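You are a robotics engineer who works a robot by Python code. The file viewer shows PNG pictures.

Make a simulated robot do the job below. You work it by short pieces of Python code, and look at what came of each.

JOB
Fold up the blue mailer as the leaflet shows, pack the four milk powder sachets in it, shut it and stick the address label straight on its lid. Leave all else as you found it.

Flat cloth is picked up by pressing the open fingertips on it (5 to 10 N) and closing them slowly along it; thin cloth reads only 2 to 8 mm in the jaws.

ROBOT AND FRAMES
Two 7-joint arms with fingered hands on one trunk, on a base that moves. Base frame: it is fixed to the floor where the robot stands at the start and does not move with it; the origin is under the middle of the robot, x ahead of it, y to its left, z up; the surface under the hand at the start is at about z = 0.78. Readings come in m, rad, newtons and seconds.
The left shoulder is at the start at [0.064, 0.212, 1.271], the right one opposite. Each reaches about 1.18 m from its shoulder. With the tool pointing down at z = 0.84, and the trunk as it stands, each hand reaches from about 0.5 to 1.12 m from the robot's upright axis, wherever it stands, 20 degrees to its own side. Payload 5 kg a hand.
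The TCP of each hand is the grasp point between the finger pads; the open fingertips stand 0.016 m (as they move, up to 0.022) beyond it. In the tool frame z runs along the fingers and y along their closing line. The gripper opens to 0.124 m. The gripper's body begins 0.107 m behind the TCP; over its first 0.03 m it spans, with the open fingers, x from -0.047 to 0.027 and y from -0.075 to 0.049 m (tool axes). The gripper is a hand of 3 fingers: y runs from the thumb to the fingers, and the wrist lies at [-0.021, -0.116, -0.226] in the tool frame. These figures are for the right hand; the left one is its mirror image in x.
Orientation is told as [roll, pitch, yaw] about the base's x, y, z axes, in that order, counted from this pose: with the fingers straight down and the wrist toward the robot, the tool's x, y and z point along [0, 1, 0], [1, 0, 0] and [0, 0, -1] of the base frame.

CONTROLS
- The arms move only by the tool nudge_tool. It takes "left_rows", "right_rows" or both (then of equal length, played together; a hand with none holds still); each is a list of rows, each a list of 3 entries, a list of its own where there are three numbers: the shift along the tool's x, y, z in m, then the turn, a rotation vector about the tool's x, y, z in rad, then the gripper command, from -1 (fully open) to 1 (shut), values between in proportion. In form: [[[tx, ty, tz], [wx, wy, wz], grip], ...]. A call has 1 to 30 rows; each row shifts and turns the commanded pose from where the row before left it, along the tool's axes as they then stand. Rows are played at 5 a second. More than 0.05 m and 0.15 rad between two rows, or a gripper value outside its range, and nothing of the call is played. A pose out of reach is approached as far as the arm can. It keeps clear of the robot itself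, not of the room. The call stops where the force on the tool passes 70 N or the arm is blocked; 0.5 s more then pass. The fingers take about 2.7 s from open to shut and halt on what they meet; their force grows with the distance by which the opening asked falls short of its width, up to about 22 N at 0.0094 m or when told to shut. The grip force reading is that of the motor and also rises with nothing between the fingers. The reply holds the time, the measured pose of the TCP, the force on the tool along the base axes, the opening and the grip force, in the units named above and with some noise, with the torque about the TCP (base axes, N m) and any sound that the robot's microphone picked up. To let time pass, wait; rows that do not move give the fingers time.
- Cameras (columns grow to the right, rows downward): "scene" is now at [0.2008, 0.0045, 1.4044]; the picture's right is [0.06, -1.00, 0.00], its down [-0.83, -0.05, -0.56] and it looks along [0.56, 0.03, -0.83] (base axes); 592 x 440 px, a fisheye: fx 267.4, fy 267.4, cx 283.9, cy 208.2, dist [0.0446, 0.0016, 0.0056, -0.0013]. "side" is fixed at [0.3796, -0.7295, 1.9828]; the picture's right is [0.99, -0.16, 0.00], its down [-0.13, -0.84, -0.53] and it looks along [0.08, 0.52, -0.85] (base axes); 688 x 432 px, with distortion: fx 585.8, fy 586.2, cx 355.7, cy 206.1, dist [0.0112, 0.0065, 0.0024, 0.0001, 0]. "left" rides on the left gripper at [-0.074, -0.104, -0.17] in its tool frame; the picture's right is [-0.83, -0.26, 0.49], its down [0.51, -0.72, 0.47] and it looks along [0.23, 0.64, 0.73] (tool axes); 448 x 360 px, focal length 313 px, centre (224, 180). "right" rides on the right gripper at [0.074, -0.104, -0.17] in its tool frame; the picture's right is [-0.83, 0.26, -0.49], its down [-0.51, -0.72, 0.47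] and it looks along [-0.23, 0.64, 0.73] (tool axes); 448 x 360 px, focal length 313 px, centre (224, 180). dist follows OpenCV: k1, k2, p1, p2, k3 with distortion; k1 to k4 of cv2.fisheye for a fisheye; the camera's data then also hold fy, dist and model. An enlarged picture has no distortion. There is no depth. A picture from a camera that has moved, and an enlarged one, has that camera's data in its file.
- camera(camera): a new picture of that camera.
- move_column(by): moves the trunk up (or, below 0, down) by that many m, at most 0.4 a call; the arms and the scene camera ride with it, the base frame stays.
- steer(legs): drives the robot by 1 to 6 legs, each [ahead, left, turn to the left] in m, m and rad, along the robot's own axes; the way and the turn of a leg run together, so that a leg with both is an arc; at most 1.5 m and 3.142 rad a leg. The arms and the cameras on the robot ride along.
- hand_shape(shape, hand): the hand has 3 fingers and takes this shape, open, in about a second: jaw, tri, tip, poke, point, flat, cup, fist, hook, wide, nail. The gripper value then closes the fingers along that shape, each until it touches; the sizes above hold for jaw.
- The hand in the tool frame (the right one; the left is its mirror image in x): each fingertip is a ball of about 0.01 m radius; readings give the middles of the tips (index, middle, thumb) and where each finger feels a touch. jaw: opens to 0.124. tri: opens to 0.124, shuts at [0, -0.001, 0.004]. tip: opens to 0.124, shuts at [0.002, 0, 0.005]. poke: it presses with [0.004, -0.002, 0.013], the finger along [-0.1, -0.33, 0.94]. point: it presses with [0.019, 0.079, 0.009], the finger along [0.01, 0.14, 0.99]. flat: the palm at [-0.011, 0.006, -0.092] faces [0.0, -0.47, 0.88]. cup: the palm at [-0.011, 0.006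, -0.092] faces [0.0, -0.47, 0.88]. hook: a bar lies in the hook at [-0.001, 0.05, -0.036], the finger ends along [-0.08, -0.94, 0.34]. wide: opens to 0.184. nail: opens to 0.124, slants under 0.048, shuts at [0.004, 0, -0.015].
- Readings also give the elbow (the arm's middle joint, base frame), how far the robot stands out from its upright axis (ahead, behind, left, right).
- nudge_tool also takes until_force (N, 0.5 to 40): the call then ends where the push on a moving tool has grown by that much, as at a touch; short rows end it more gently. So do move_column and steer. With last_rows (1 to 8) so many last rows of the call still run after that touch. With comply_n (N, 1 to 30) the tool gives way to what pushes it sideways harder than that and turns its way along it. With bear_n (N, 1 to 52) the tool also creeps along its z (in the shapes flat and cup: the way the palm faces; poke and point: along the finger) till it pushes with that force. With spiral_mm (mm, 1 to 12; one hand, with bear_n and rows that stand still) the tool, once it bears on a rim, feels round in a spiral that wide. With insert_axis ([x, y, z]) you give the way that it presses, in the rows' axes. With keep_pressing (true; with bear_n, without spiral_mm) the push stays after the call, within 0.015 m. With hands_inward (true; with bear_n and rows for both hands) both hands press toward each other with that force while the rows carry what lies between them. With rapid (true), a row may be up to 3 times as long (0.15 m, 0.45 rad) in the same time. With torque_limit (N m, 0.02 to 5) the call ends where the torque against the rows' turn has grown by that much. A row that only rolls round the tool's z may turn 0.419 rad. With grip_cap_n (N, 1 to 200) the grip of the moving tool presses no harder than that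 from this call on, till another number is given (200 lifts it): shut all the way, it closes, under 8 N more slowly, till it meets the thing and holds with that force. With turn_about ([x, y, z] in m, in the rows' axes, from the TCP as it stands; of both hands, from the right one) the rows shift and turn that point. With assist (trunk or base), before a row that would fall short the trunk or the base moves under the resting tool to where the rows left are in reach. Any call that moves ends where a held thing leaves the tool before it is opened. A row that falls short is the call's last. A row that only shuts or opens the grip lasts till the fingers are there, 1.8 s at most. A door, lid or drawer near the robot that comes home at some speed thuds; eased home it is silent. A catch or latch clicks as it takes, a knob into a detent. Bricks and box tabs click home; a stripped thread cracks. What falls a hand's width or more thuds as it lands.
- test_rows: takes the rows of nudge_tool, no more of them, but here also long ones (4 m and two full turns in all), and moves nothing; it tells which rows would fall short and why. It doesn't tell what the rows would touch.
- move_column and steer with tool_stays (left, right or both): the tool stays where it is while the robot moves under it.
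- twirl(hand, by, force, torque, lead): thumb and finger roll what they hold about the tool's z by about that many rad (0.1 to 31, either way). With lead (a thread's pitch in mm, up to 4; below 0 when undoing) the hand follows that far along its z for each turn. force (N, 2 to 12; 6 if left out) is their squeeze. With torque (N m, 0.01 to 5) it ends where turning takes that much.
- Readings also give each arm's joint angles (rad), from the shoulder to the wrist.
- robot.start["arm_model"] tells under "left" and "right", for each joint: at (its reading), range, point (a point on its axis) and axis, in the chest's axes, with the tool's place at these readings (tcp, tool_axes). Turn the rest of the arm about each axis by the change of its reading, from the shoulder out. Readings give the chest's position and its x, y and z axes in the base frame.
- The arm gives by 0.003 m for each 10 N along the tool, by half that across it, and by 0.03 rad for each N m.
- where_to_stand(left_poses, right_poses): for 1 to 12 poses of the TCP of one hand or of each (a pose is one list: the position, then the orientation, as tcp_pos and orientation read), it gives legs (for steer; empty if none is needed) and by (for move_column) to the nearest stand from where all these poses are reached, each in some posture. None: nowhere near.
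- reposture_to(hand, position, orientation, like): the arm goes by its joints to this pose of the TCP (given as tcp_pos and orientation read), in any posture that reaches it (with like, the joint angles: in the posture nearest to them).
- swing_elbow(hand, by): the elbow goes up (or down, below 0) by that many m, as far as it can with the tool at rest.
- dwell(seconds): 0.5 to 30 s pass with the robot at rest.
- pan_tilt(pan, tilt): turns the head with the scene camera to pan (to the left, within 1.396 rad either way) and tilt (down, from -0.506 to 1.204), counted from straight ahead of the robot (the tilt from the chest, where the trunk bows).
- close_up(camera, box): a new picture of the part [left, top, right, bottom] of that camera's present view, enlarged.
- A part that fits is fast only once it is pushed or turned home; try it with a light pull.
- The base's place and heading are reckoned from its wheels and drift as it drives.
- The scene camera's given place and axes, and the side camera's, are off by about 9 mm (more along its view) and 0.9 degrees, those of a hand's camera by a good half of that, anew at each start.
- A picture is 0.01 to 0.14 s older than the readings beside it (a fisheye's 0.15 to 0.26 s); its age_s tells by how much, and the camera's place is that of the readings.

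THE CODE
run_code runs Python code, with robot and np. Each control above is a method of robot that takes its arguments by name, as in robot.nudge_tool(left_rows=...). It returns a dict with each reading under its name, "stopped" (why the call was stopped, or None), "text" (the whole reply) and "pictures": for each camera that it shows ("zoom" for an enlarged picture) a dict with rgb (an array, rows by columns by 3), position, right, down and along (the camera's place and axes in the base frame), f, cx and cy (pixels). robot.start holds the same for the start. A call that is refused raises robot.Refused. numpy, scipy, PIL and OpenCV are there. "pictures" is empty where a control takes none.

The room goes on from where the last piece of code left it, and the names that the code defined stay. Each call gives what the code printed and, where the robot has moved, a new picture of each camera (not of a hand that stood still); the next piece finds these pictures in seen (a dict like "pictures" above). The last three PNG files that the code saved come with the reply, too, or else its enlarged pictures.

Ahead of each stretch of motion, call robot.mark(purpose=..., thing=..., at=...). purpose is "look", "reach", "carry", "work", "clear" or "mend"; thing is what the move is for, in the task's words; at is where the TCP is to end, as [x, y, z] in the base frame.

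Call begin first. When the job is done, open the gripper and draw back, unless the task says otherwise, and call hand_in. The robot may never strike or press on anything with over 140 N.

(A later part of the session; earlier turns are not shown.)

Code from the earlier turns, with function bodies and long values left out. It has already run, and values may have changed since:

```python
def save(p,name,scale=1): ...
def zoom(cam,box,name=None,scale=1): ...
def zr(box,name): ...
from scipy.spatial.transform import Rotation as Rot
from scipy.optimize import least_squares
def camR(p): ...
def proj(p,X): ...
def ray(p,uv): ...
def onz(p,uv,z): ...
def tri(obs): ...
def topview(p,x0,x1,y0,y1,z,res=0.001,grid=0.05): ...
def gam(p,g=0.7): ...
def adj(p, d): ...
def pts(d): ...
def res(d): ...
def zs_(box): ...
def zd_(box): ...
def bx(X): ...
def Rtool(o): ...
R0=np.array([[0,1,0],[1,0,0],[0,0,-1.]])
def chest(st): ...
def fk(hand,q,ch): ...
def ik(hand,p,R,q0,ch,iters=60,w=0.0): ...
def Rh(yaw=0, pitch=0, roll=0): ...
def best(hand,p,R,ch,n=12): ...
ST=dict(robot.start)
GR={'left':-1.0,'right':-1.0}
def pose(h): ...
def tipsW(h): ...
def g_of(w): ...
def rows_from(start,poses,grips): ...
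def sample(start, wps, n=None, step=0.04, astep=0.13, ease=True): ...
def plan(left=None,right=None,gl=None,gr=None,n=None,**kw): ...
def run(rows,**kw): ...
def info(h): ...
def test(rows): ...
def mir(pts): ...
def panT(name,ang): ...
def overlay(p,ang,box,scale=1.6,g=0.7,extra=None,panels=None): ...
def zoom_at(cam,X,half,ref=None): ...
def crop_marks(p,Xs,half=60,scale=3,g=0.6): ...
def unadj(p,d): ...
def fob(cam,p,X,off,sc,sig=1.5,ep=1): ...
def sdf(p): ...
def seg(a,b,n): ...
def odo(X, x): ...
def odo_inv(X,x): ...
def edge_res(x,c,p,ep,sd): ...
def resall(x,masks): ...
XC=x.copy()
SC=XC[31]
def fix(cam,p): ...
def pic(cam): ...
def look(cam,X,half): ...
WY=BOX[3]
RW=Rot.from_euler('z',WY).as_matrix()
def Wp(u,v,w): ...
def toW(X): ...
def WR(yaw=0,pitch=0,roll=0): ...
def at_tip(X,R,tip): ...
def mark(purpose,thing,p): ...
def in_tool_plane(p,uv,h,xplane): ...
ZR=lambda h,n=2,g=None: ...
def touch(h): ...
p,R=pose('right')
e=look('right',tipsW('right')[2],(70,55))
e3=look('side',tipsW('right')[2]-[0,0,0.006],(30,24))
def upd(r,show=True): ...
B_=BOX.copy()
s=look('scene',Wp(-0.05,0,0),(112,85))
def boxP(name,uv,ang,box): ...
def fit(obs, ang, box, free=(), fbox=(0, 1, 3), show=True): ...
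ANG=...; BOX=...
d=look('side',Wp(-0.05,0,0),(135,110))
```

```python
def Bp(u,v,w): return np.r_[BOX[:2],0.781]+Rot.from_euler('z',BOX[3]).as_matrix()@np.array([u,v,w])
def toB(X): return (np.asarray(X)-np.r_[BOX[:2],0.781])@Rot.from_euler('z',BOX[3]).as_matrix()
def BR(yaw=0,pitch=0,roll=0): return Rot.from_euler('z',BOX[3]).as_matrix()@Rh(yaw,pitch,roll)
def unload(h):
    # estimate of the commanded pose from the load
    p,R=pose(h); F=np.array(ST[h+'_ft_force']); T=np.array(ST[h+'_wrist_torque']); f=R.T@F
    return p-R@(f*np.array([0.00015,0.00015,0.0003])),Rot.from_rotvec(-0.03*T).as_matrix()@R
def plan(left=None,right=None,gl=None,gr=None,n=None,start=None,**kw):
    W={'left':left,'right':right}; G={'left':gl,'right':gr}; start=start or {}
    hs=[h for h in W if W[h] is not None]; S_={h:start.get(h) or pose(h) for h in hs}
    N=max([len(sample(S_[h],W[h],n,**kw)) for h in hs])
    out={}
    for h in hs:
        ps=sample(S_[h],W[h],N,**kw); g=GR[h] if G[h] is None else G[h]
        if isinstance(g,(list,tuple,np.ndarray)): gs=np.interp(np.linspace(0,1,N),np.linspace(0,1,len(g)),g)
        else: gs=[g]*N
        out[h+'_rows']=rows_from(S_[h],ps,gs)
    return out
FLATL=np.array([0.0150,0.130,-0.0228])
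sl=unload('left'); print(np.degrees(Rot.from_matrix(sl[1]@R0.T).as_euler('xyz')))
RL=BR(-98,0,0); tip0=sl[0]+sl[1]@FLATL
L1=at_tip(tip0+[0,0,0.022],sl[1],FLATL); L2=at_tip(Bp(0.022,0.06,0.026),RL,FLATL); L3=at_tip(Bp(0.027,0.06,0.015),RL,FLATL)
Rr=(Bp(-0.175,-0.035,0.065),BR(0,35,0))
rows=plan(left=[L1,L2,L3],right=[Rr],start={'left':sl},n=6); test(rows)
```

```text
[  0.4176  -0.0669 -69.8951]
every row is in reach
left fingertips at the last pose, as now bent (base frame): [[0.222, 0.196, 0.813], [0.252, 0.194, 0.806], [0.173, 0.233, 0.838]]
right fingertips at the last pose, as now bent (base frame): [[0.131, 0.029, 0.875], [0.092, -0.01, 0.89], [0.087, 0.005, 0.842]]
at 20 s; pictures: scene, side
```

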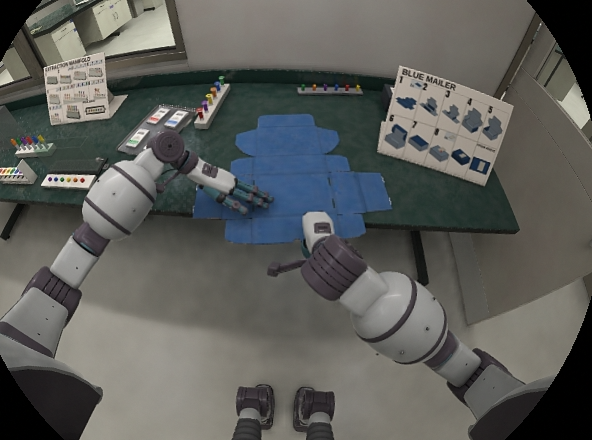

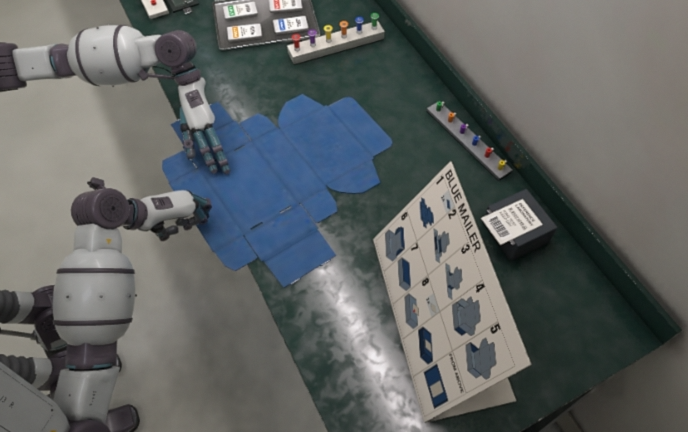

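```python
Rr=(Bp(-0.168,-0.035,0.024),BR(0,48,0))
rows=plan(left=[L1,L2,L3],right=[Rr],start={'left':sl},n=6)
mark('reach','blue mailer front wall',Rr[0])
run(rows); print(toB(tipsW('left')))
r=run({'left_rows':ZR('left',3)},bear_n=9,keep_pressing=True); print(toB(tipsW('left')),ST.get('left_touch'))
r=upd(robot.hand_shape(shape='jaw',hand='right')); GR['right']=-1.0
print(toB(tipsW('right'))); info('left')
s=look('scene',Bp(0.03,0,0),(112,85)); save(overlay(s,ANG,BOX,extra=tipsW('left')),'a.png')
```

```text
t=21.8 stopped: None []
  left p [0.1999 0.3124 0.7769] o [  0.3  -2.9 -71.3] F [-0.3, -0.6, -0.2] T [0.03, 0.0, -0.02] w 0.0002 gf 0.1 elb [-0.2625, 0.4442, 0.9531] q [0.965, 0.661, -0.552, 1.555, 1.452, -1.44, -1.169]
  right p [0.1241 0.0212 0.8041] o [ -0.3 -48.   26.9] F [-0.7, -0.4, 0.4] T [0.0, 0.0, -0.01] w 0.0403 gf 0.0 elb [-0.1556, -0.5453, 0.8721] q [0.339, 0.644, -0.946, 2.239, -1.131, -0.984, 1.419]
[[-0.0018  0.0778  0.032 ]
 [ 0.0273  0.0616  0.0259]
 [-0.0293  0.1337  0.0564]]
t=22.8 stopped: None []
  left p [0.1987 0.3171 0.7679] o [  0.3  -2.9 -71.3] F [0.7, 1.0, 0.2] T [0.01, 0.02, 0.01] w 0.0002 gf 0.0 elb [-0.2628, 0.4422, 0.9511] q [0.958, 0.661, -0.552, 1.541, 1.45, -1.431, -1.189]
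[[-0.0008  0.0826  0.023 ]
 [ 0.0283  0.0663  0.0169]
 [-0.0283  0.1384  0.0474]] None
t=23.7 stopped: None []
[[-0.1179 -0.0269  0.0726]
 [-0.1207 -0.0503  0.0672]
 [-0.2113 -0.0342 -0.0303]]
  left p [0.1986 0.317  0.7678] o [  0.3  -2.9 -71.3] F [-0.3, -1.0, 0.2] T [0.03, -0.04, 0.02] w 0.0002 gf 0.1 elb [-0.2647, 0.4427, 0.9508] q [0.956, 0.661, -0.552, 1.541, 1.45, -1.431, -1.189]
at 24 s; pictures: scene, right, left, side, a.png
```

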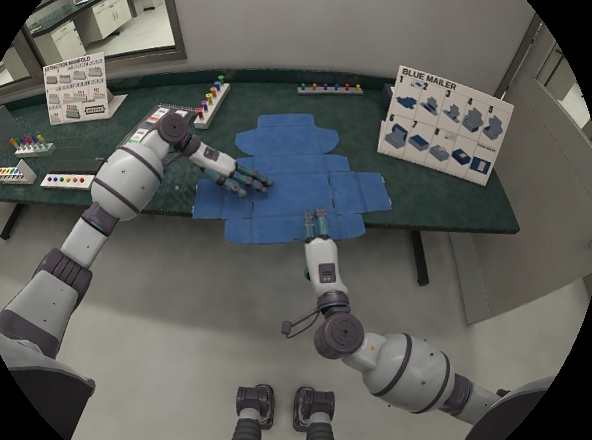

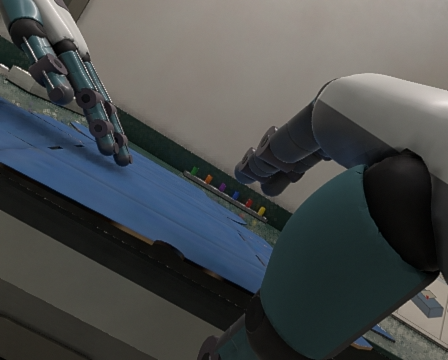

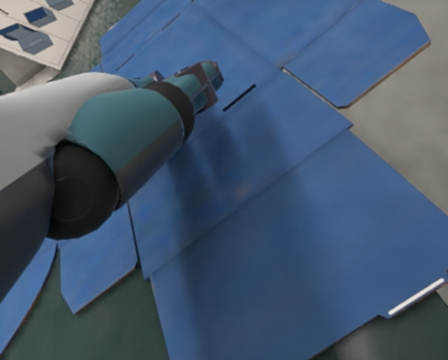

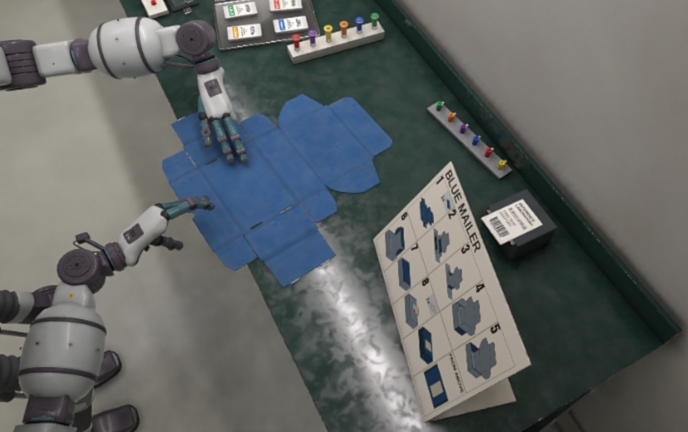

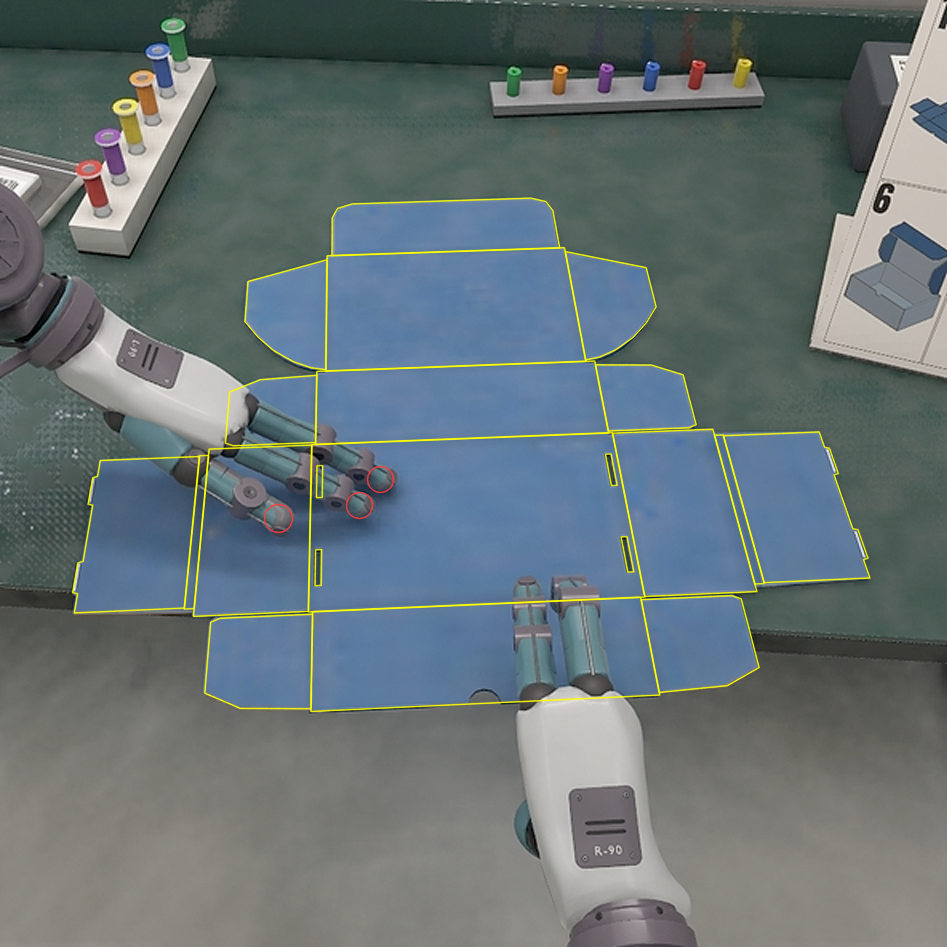

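```python
p,R=pose('left'); mark('work','hold the blue mailer down',p-[0,0,0.013])
r=run(plan(left=[(p-[0,0,0.012],R)],n=3,ease=False),bear_n=9,keep_pressing=True); print(toB(tipsW('left')),ST.get('left_touch'))
def jawtips(w,hand='right'):
    s=1 if hand=='right' else -1; y=w/2+0.0103
    return np.array([[0.0085*s,y,0.0045],[-0.0157*s,y,0.005],[0,-y,0.003]])
def front_pose(th,w,rho=0.062,v=-0.035,off=0.013):
    t=np.radians(th); d=np.array([-np.cos(t),np.sin(t)]); n=np.array([-np.sin(t),-np.cos(t)])
    c=np.array([-0.0787,0.001])+rho*d+off*n
    ph=np.interp(th,[0,45,90,120],[52,38,14,2])
    return at_tip(Bp(c[0],v,c[1]),BR(0,ph,0),jawtips(w)[2])
wps=[front_pose(-10,0.085)]+[front_pose(th,0.085) for th in range(0,116,5)]
rows=plan(right=wps,gr=g_of(0.085),step=0.014,astep=0.1); print(len(rows['right_rows'])); test(rows)
for th in (-10,0,45,90,115):
    p,R=front_pose(th,0.085); print(th,toB(p+jawtips(0.085)@R.T).round(3).tolist())
```

```text
t=25.4 stopped: None []
  left p [0.1982 0.3202 0.749 ] o [  0.5  -4.9 -71.3] F [-1.4, 2.1, 8.8] T [-1.17, -0.5, -0.02] w 0.0002 gf 0.0 elb [-0.2697, 0.4386, 0.9452] q [0.935, 0.653, -0.538, 1.503, 1.475, -1.412, -1.244]
[[-0.      0.0858  0.0085]
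 [ 0.0283  0.0669  0.0085]
 [-0.0272  0.1435  0.0305]] [[-0.0152, 0.119, -0.0228], [0.0148, 0.1339, -0.0214], None]
16
every row is in reach
right fingertips at the last pose, as now bent (base frame): [[0.323, 0.127, 0.85], [0.336, 0.107, 0.85], [0.2, 0.058, 0.843]]
-10 [[-0.071, -0.027, 0.06], [-0.071, -0.051, 0.059], [-0.138, -0.035, -0.023]]
0 [[-0.075, -0.026, 0.07], [-0.074, -0.051, 0.07], [-0.141, -0.035, -0.012]]
45 [[-0.048, -0.027, 0.099], [-0.047, -0.051, 0.099], [-0.132, -0.035, 0.036]]
90 [[0.011, -0.027, 0.087], [0.011, -0.051, 0.087], [-0.092, -0.035, 0.063]]
115 [[0.041, -0.027, 0.069], [0.041, -0.051, 0.068], [-0.064, -0.035, 0.063]]
at 26 s; pictures: scene, left, side
```

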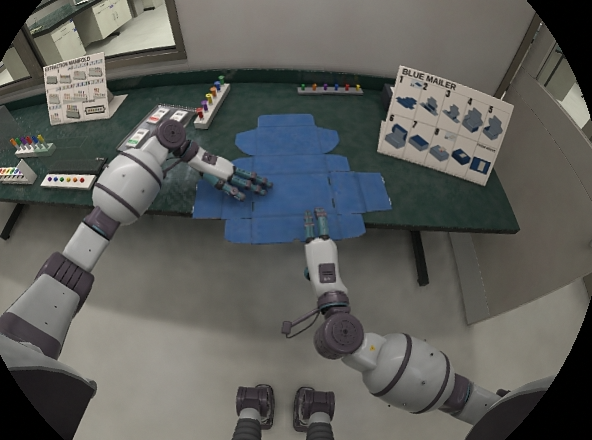

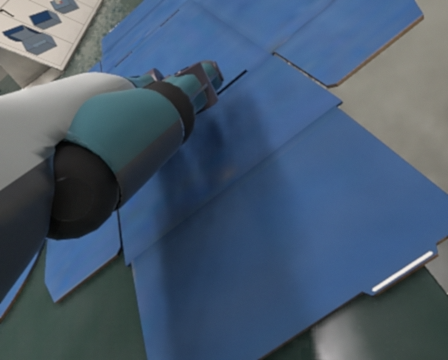

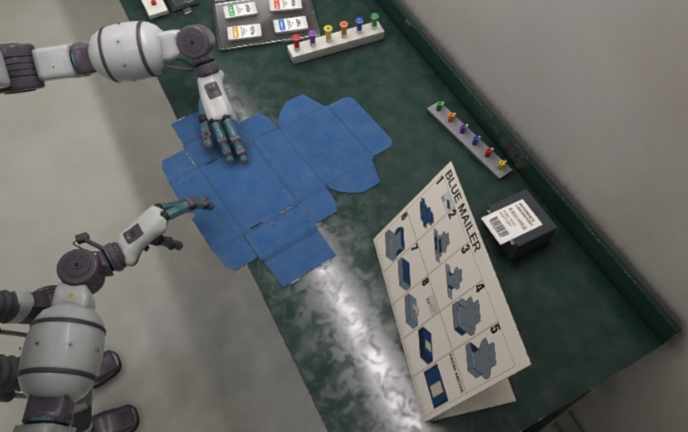

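```python
mark('work','blue mailer front wall',wps[-1][0])
rows['right_rows']+=[[[0,0,0],[0,0,0],g_of(0.085)]]*2
r=run(rows); print(toB(tipsW('right')),touch('right')); info('left')
ANG={'front':115}
s=look('scene',Bp(0.03,0,0),(112,85)); save(overlay(s,ANG,BOX),'a.png')
d=look('side',Bp(0,0,0),(110,90)); save(overlay(d,ANG,BOX),'b.png')
```

```text
t=29.9 stopped: None []
  right p [0.2632 0.0893 0.8513] o [ 0.2 -3.7 26.6] F [-2.0, -2.8, 1.1] T [-0.04, 0.07, 0.11] w 0.0864 gf 0.1 elb [0.047, -0.381, 0.8952] q [0.923, 0.442, -0.777, 2.063, 0.204, -1.543, 0.782]
[[ 0.0384 -0.0277  0.0683]
 [ 0.04   -0.0516  0.0675]
 [-0.0641 -0.0362  0.0638]] [None, None, array([-0.1349, -0.0365,  0.0623])]
  left p [0.2007 0.3193 0.7562] o [  0.7  -5.  -70.3] F [4.5, 1.8, 9.1] T [-1.1, -0.46, 0.51] w 0.1188 gf 0.0 elb [-0.2687, 0.4383, 0.9427] q [0.934, 0.653, -0.534, 1.511, 1.471, -1.403, -1.223]
at 30 s; pictures: scene, right, left, side, a.png, b.png
```

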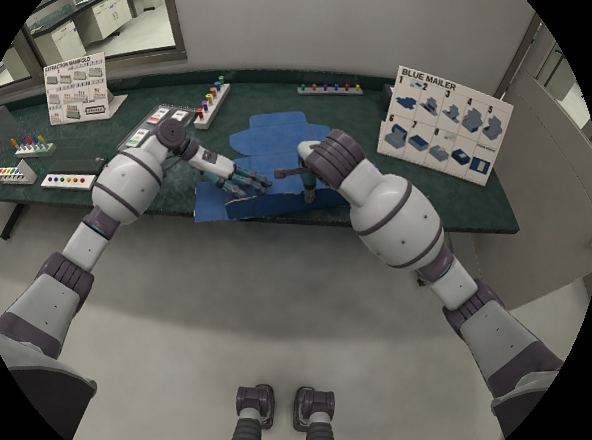

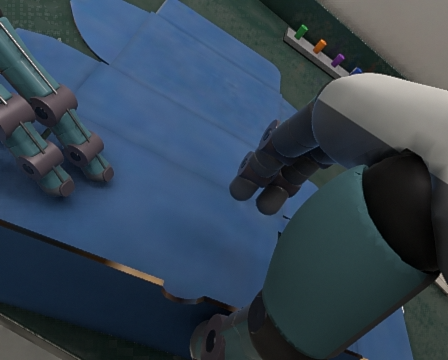

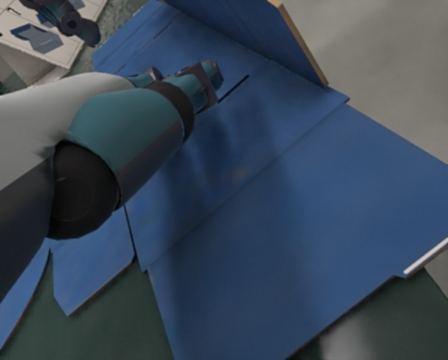

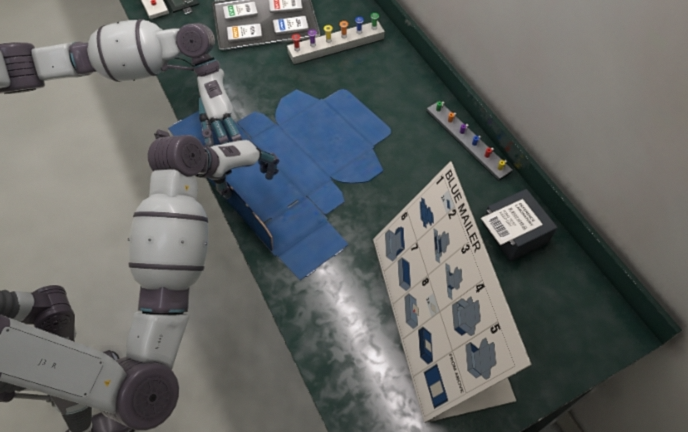

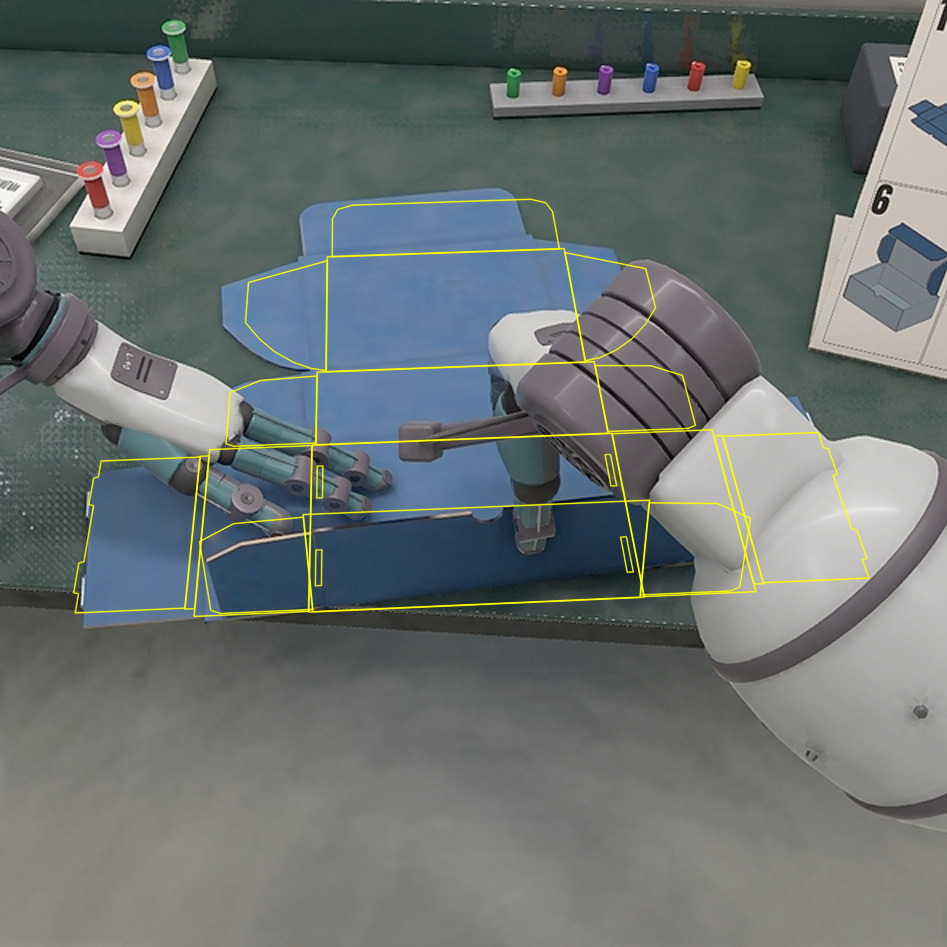

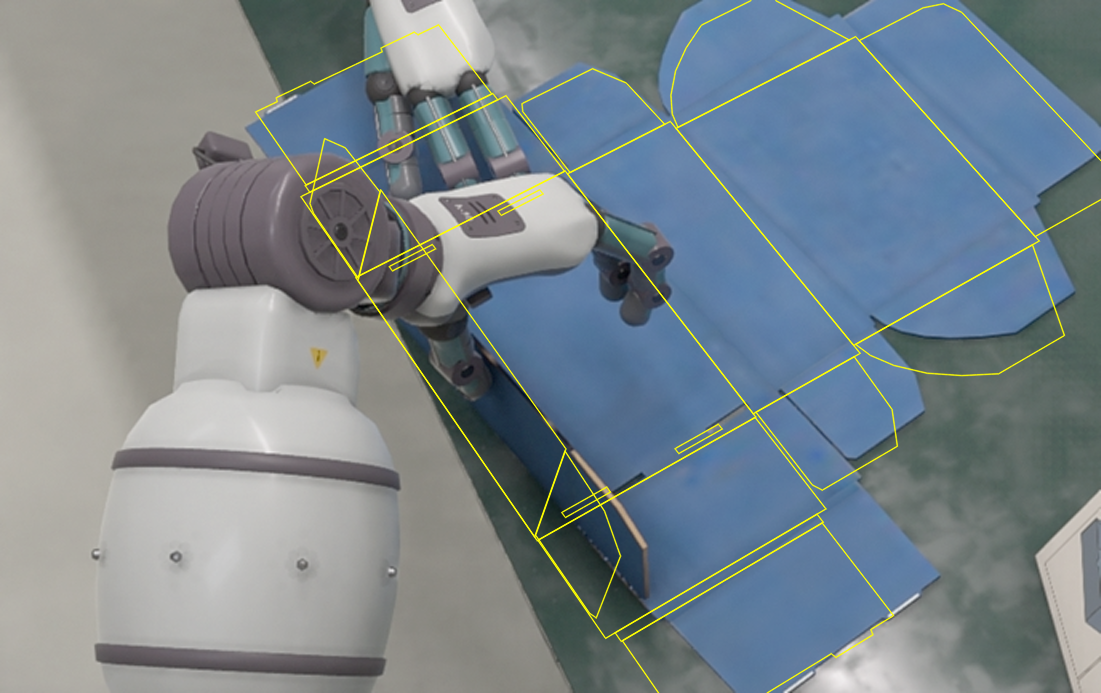

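```python
print(ST.get('right_touch'),ST['right_fingertips'])
ANG,BOX=fit([(s,1.6,'inL',(-70.2,285.4),(84,627)),(s,1.6,'duL',(274,180.2),(222,287)),(s,1.6,'duR',(274,-180.2),(612,249)),(s,1.6,'inR',(70.2,-285.4),(798,397)),(s,1.6,'efL',(-138.7,188.5),(206,560)),(s,1.6,'efL',(-151.3,164),(239,543)),
 (d,1.6,'inR',(70.2,-285.4),(939,577)),(d,1.6,'duR',(274,-180.2),(1074,292)),(d,1.6,'inL',(-70.2,285.4),(246,127)),(d,1.6,'efR',(-138.7,-188.5),(646,547)),(d,1.6,'efR',(-83,-188.5),(647,595)),(d,1.6,'front',(-156,-117),(571,451))],{'front':100},BOX,free=('front','efL','efR'))
print(toB(tipsW('right')),toB(tipsW('left')))
save(overlay(d,ANG,BOX),'b.png')
```

```text
[None, None, [0.0014, -0.0428, 0.0052]] [[0.0081, 0.0507, 0.0053], [-0.0158, 0.0522, 0.0061], [-0.0002, -0.0519, 0.0031]]
res [[-1, 0], [0, -1], [2, 1], [0, 1], [0, 0], [1, 1], [0, -2], [2, -2], [-2, -1], [0, -1], [0, 3], [-2, -2]]
box W [-0.0713  0.0052  0.0018] yaw 11.4 [] {'front': 97.2, 'efL': 2.3, 'efR': 2.6}
[[ 0.023  -0.0296  0.0683]
 [ 0.0225 -0.0536  0.0675]
 [-0.0799 -0.0291  0.0638]] [[-0.0017  0.0866  0.015 ]
 [ 0.028   0.0682  0.0095]
 [-0.0251  0.1437  0.0377]]
at 30 s; pictures: b.png
```

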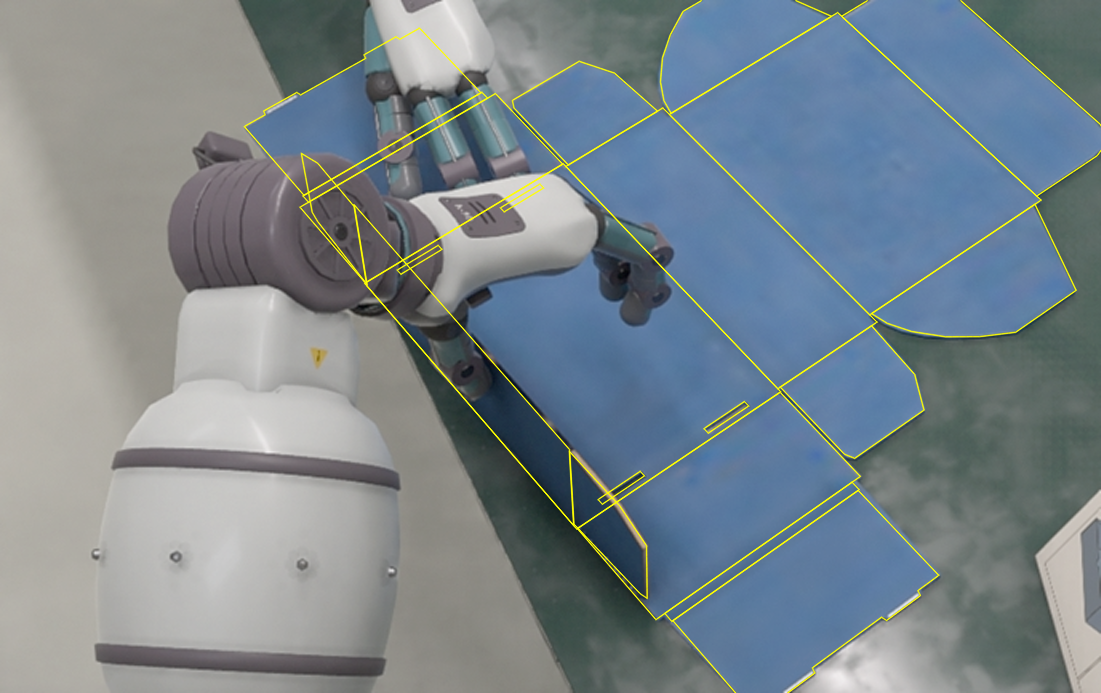

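```python
wps=[front_pose(80,0.05,v=-0.025),front_pose(66,0.05,v=0.0),front_pose(64,0.05,v=0.058)]
wps=[(p_,R_) for p_,R_ in wps]
# keep the hand's pitch modest
def front_pose(th,w,rho=0.062,v=-0.035,off=0.013,ph=None):
    t=np.radians(th); d=np.array([-np.cos(t),np.sin(t)]); n=np.array([-np.sin(t),-np.cos(t)])
    c=np.array([-0.0787,0.001])+rho*d+off*n
    ph=np.interp(th,[0,45,90,130],[52,30,12,0]) if ph is None else ph
    return at_tip(Bp(c[0],v,c[1]),BR(0,ph,0),jawtips(w)[2])
wps=[front_pose(78,0.085,v=-0.027),front_pose(62,0.075,v=-0.01),front_pose(60,0.06,v=0.058)]
mark('work','blue mailer front wall',wps[-1][0])
rows=plan(right=wps,gr=[g_of(0.085),g_of(0.06)],step=0.02,astep=0.1); print(len(rows['right_rows']))
r=run(rows); print(toB(tipsW('right')),ST.get('right_touch')); info('left')
ANG['front']=65
s=look('scene',Bp(0.03,0,0),(112,85)); save(overlay(s,ANG,BOX),'a.png')
d=look('side',Bp(0,0,0),(110,90)); save(overlay(d,ANG,BOX),'b.png')
```

```text
9
t=33.0 stopped: None []
  right p [0.1673 0.1377 0.8467] o [ -0.3 -24.4  31.2] F [0.0, -0.7, -0.3] T [0.02, 0.03, 0.01] w 0.0597 gf 0.1 elb [-0.0315, -0.3944, 0.8501] q [0.724, 0.412, -0.946, 2.215, -0.311, -1.321, 0.883]
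[[-0.0463  0.066   0.078 ]
 [-0.047   0.0425  0.0775]
 [-0.1212  0.0578  0.0458]] None
  left p [0.2001 0.3196 0.7529] o [  0.7  -5.4 -71. ] F [1.4, 0.6, 10.7] T [-1.25, -0.57, 0.21] w 0.1188 gf 0.2 elb [-0.2691, 0.4423, 0.9448] q [0.932, 0.651, -0.534, 1.504, 1.477, -1.407, -1.241]
at 33 s; pictures: scene, right, left, side, a.png, b.png
```

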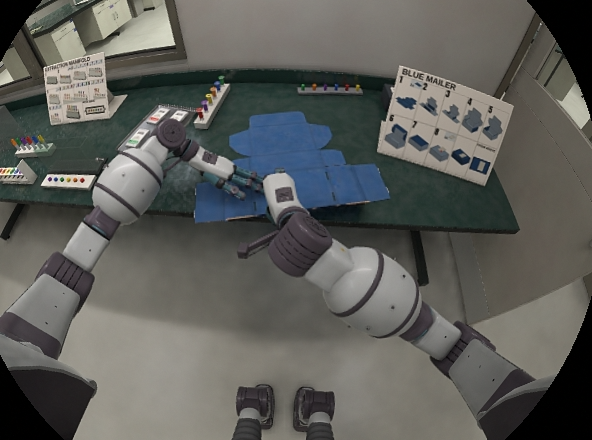

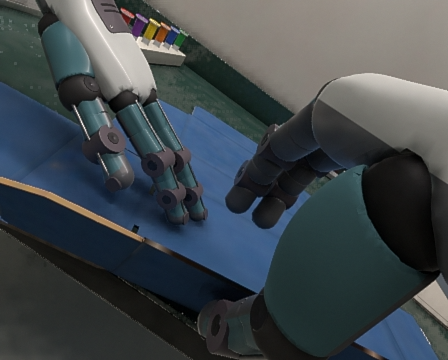

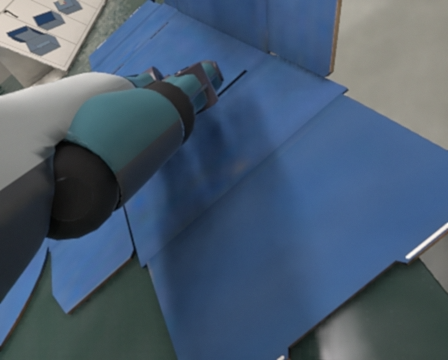

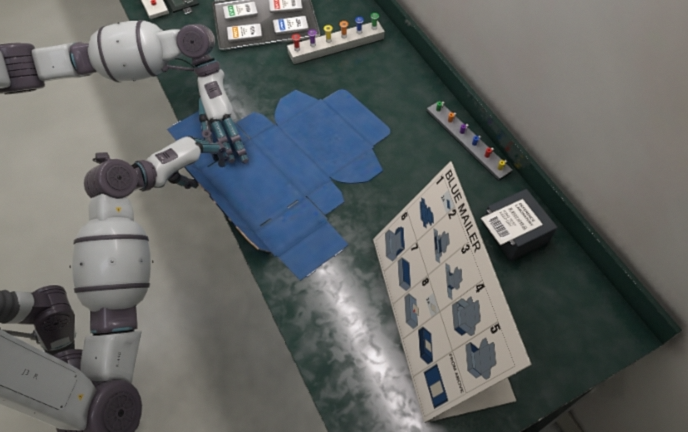

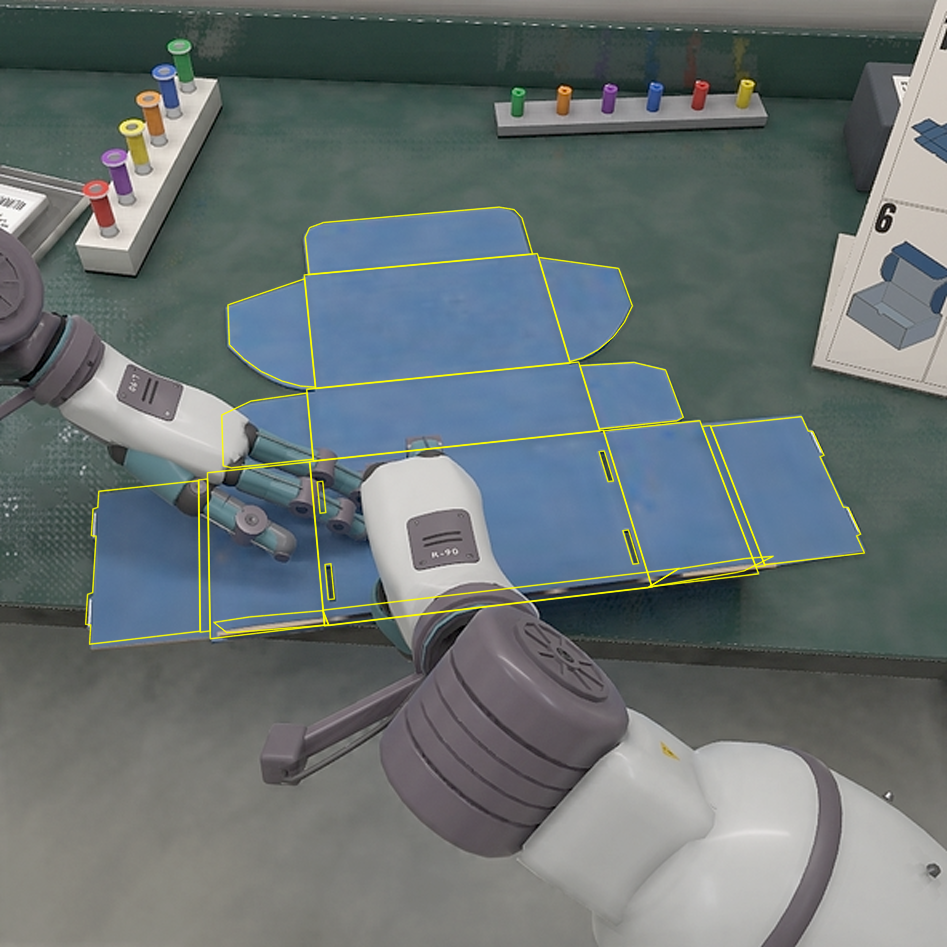

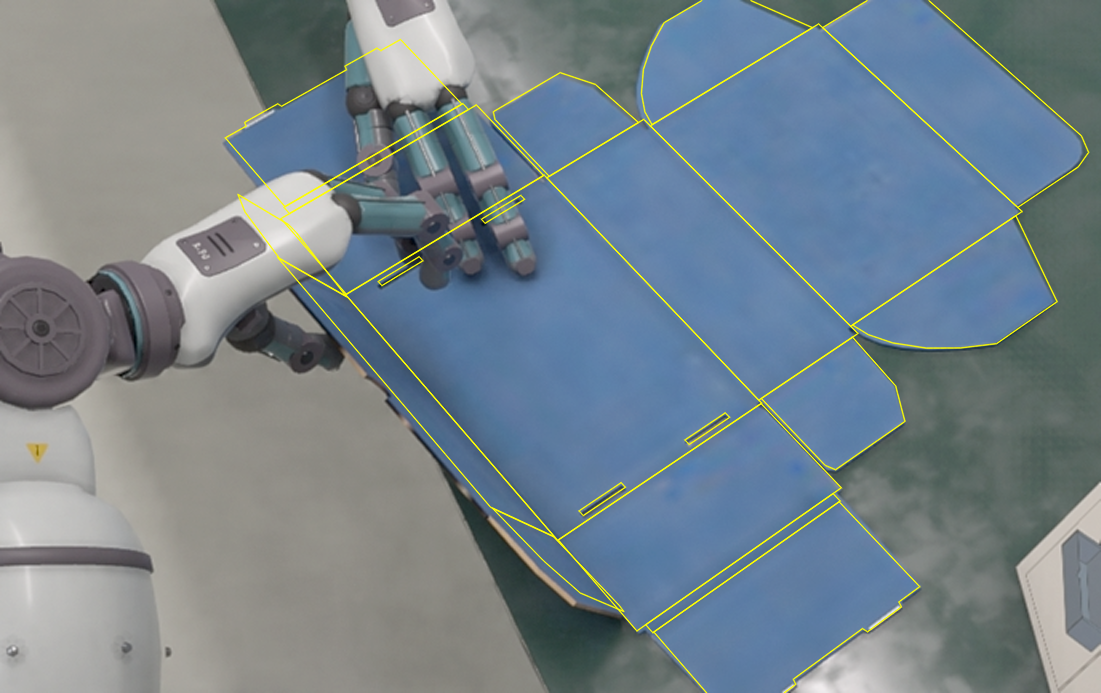

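```python
hl=pic('left'); hr=pic('right')
ANG['front']=60
save(overlay(hl,ANG,BOX,2),'a.png'); save(overlay(hr,ANG,BOX,2,extra=tipsW('right')),'b.png')
d2=look('side',Bp(-0.1,-0.03,0.04),(45,45)); save(overlay(d2,ANG,BOX,extra=tipsW('right')),'c.png')
```

```text
at 33 s; pictures: a.png, b.png, c.png
```

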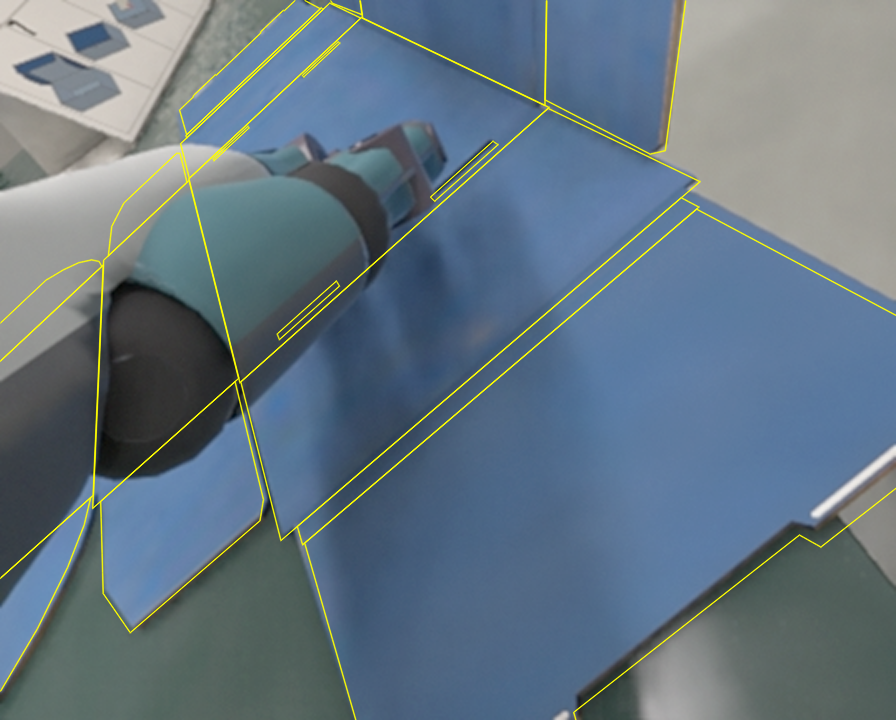

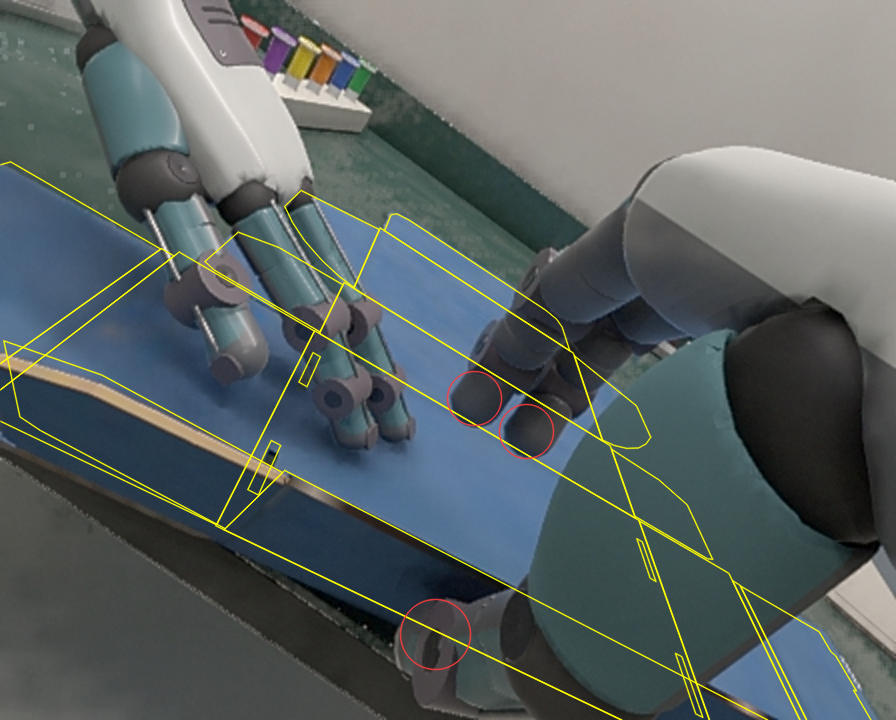

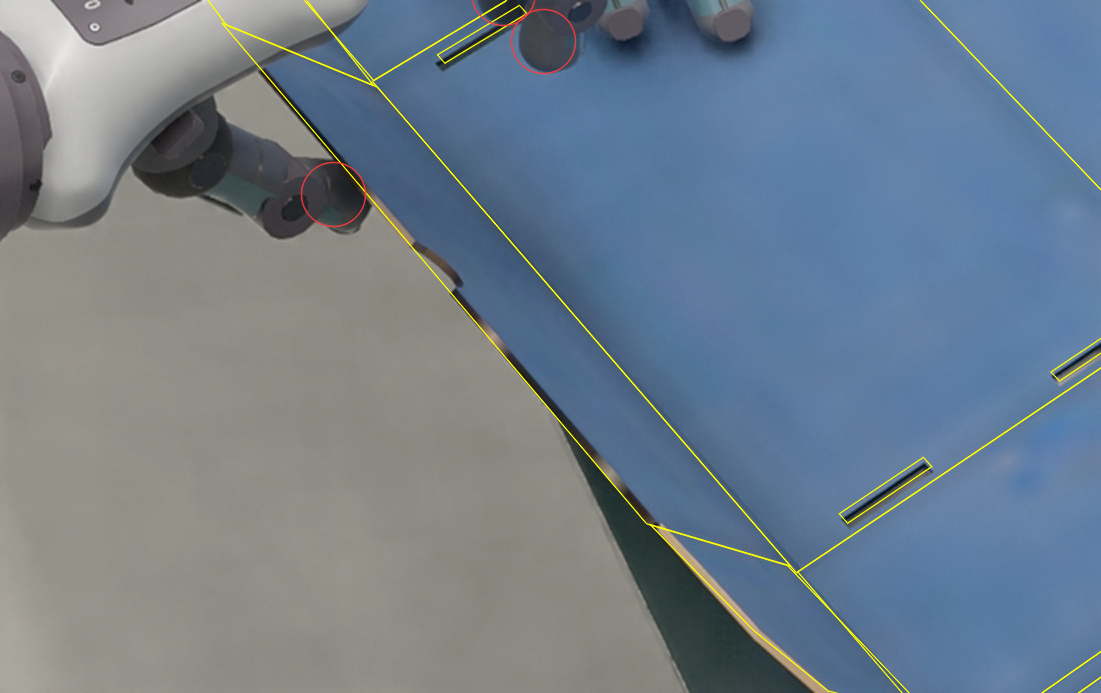

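```python
wps=[front_pose(th,0.045,v=0.058,off=0.0145) for th in range(65,131,5)]
mark('work','blue mailer front wall',wps[-1][0])
rows=plan(right=wps,gr=g_of(0.045),step=0.012,astep=0.1); print(len(rows['right_rows']))
rows['right_rows']+=[[[0,0,0],[0,0,0],g_of(0.045)]]*2
r=run(rows); print(toB(tipsW('right')),ST.get('right_touch')); info('left'); print(ST.get('left_touch'))
ANG['front']=128
d=look('side',Bp(0,0,0),(110,90)); save(overlay(d,ANG,BOX),'b.png')
s=look('scene',Bp(0.0,0,0),(100,70)); save(overlay(s,ANG,BOX),'a.png')
```

```text
8
t=35.5 stopped: None []
  right p [0.2257 0.1733 0.8412] o [ 0.4  0.3 31.7] F [-4.7, -2.3, 0.6] T [0.0, 0.06, 0.0] w 0.0454 gf 0.1 elb [0.0392, -0.2926, 0.8814] q [0.953, 0.255, -0.813, 1.955, 0.183, -1.602, 0.7]
[[ 0.0161  0.0664  0.0551]
 [ 0.0148  0.0434  0.0553]
 [-0.0512  0.0577  0.0564]] [None, None, [-0.0001, -0.0285, 0.0087]]
  left p [0.1993 0.3177 0.7552] o [  0.7  -5.3 -70.9] F [3.4, -0.9, 9.5] T [-1.09, -0.47, 0.22] w 0.1188 gf 0.0 elb [-0.2691, 0.4423, 0.9448] q [0.935, 0.653, -0.534, 1.511, 1.475, -1.408, -1.234]
[None, [0.0149, 0.1307, -0.0167], None]
at 36 s; pictures: scene, right, side, b.png, a.png
```

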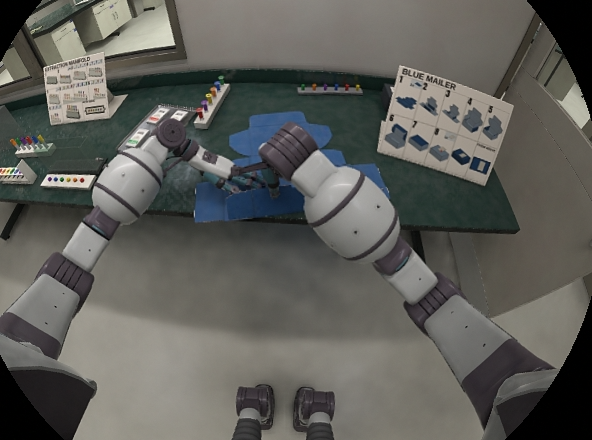

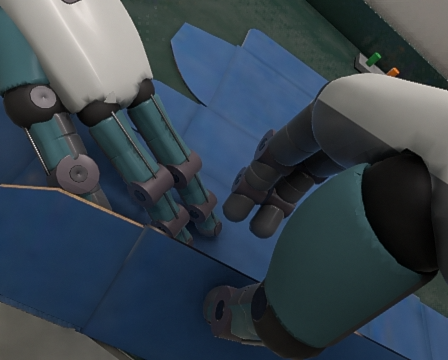

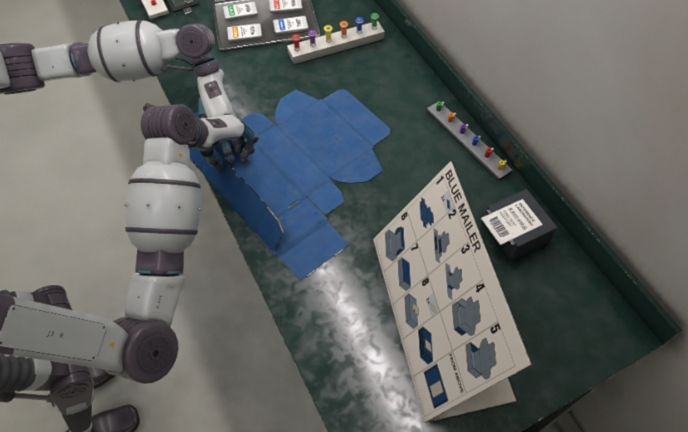

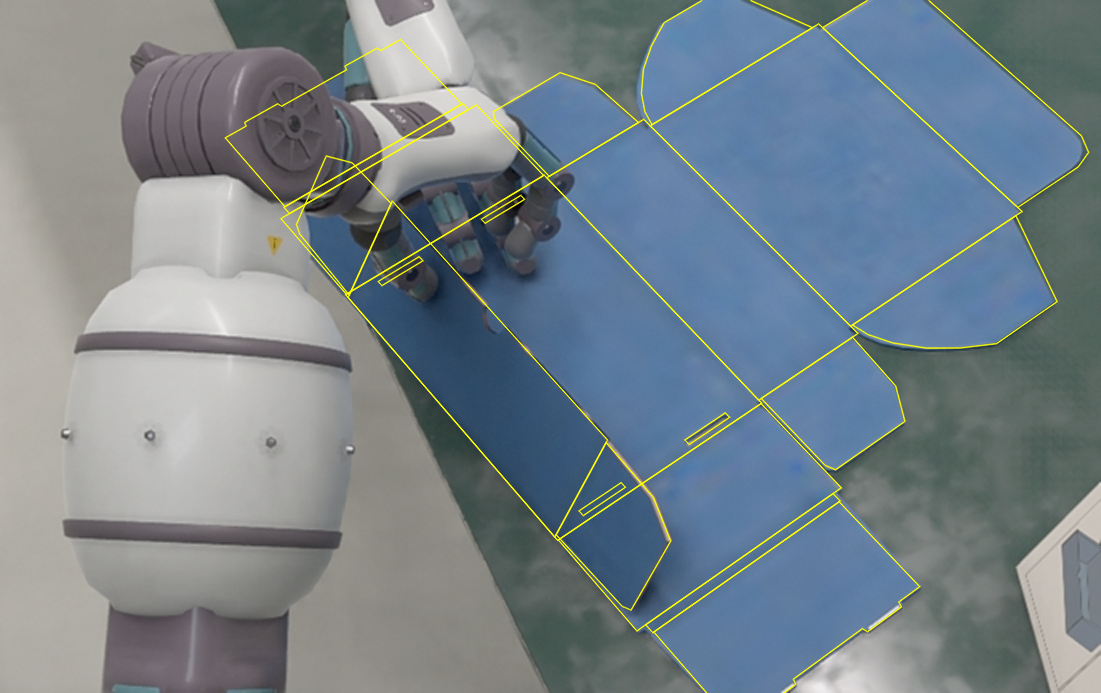

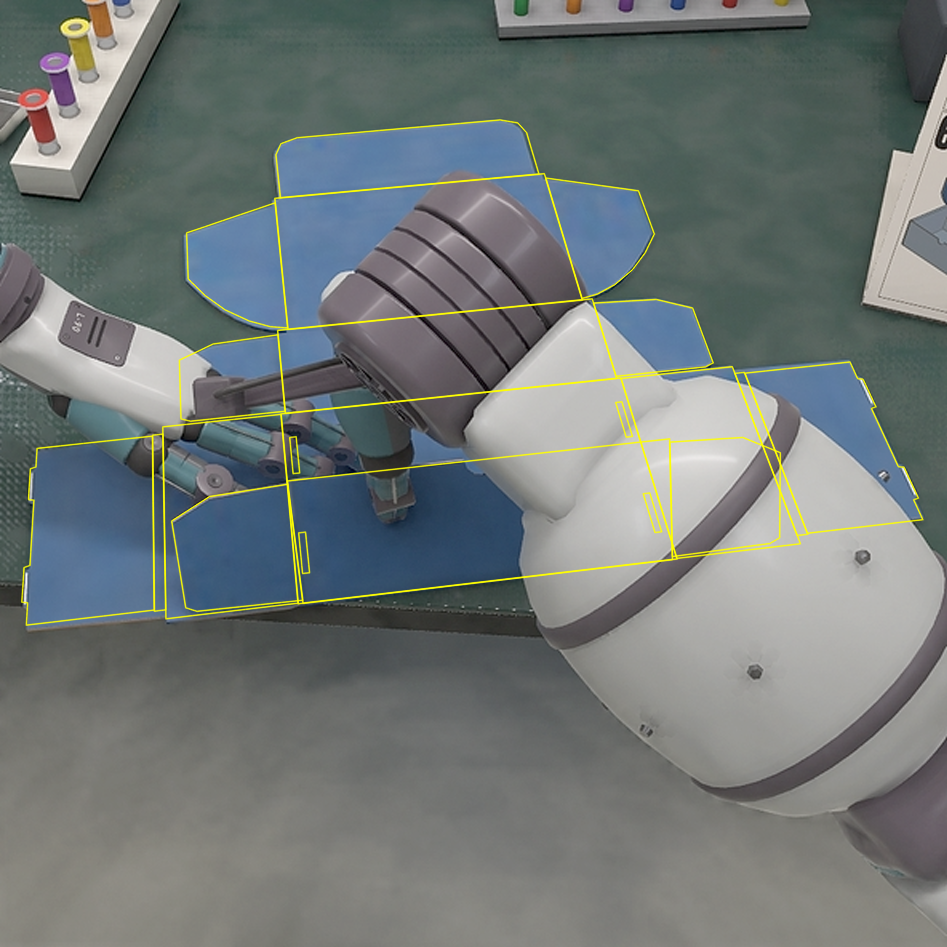

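```python
wps=[front_pose(th,0.045,v=0.058,off=0.0145) for th in (120,110,100)]+[(Bp(-0.083,0.058,0.060),BR(0,5,0))]
rows=plan(right=wps,step=0.015,astep=0.1); print(len(rows['right_rows']))
r=run(rows); print(toB(tipsW('right')),ST.get('right_touch')); info('left'); print(ST.get('left_touch'))
ANG['front']=88
d=look('side',Bp(-0.05,-0.05,0),(70,60)); save(overlay(d,ANG,BOX),'b.png')
hr=pic('right'); save(overlay(hr,ANG,BOX,2,extra=tipsW('right')),'a.png')
```

```text
6
t=37.5 stopped: None []
  right p [0.1694 0.1393 0.8418] o [ 0.2 -5.4 31.3] F [0.8, -0.7, 0.3] T [0.0, -0.03, -0.01] w 0.0439 gf 0.1 elb [0.0044, -0.3429, 0.8606] q [0.836, 0.33, -0.864, 2.145, 0.045, -1.59, 0.764]
[[-0.0493  0.0666  0.0589]
 [-0.0507  0.0436  0.0591]
 [-0.1149  0.0584  0.054 ]] None
  left p [0.1993 0.3181 0.7555] o [  0.7  -5.4 -70.9] F [1.4, -0.4, 9.8] T [-1.18, -0.53, 0.2] w 0.1188 gf 0.1 elb [-0.2706, 0.4371, 0.9427] q [0.932, 0.653, -0.532, 1.51, 1.477, -1.407, -1.236]
[None, [0.0151, 0.1303, -0.0159], None]
at 37 s; pictures: scene, right, side, b.png, a.png
```

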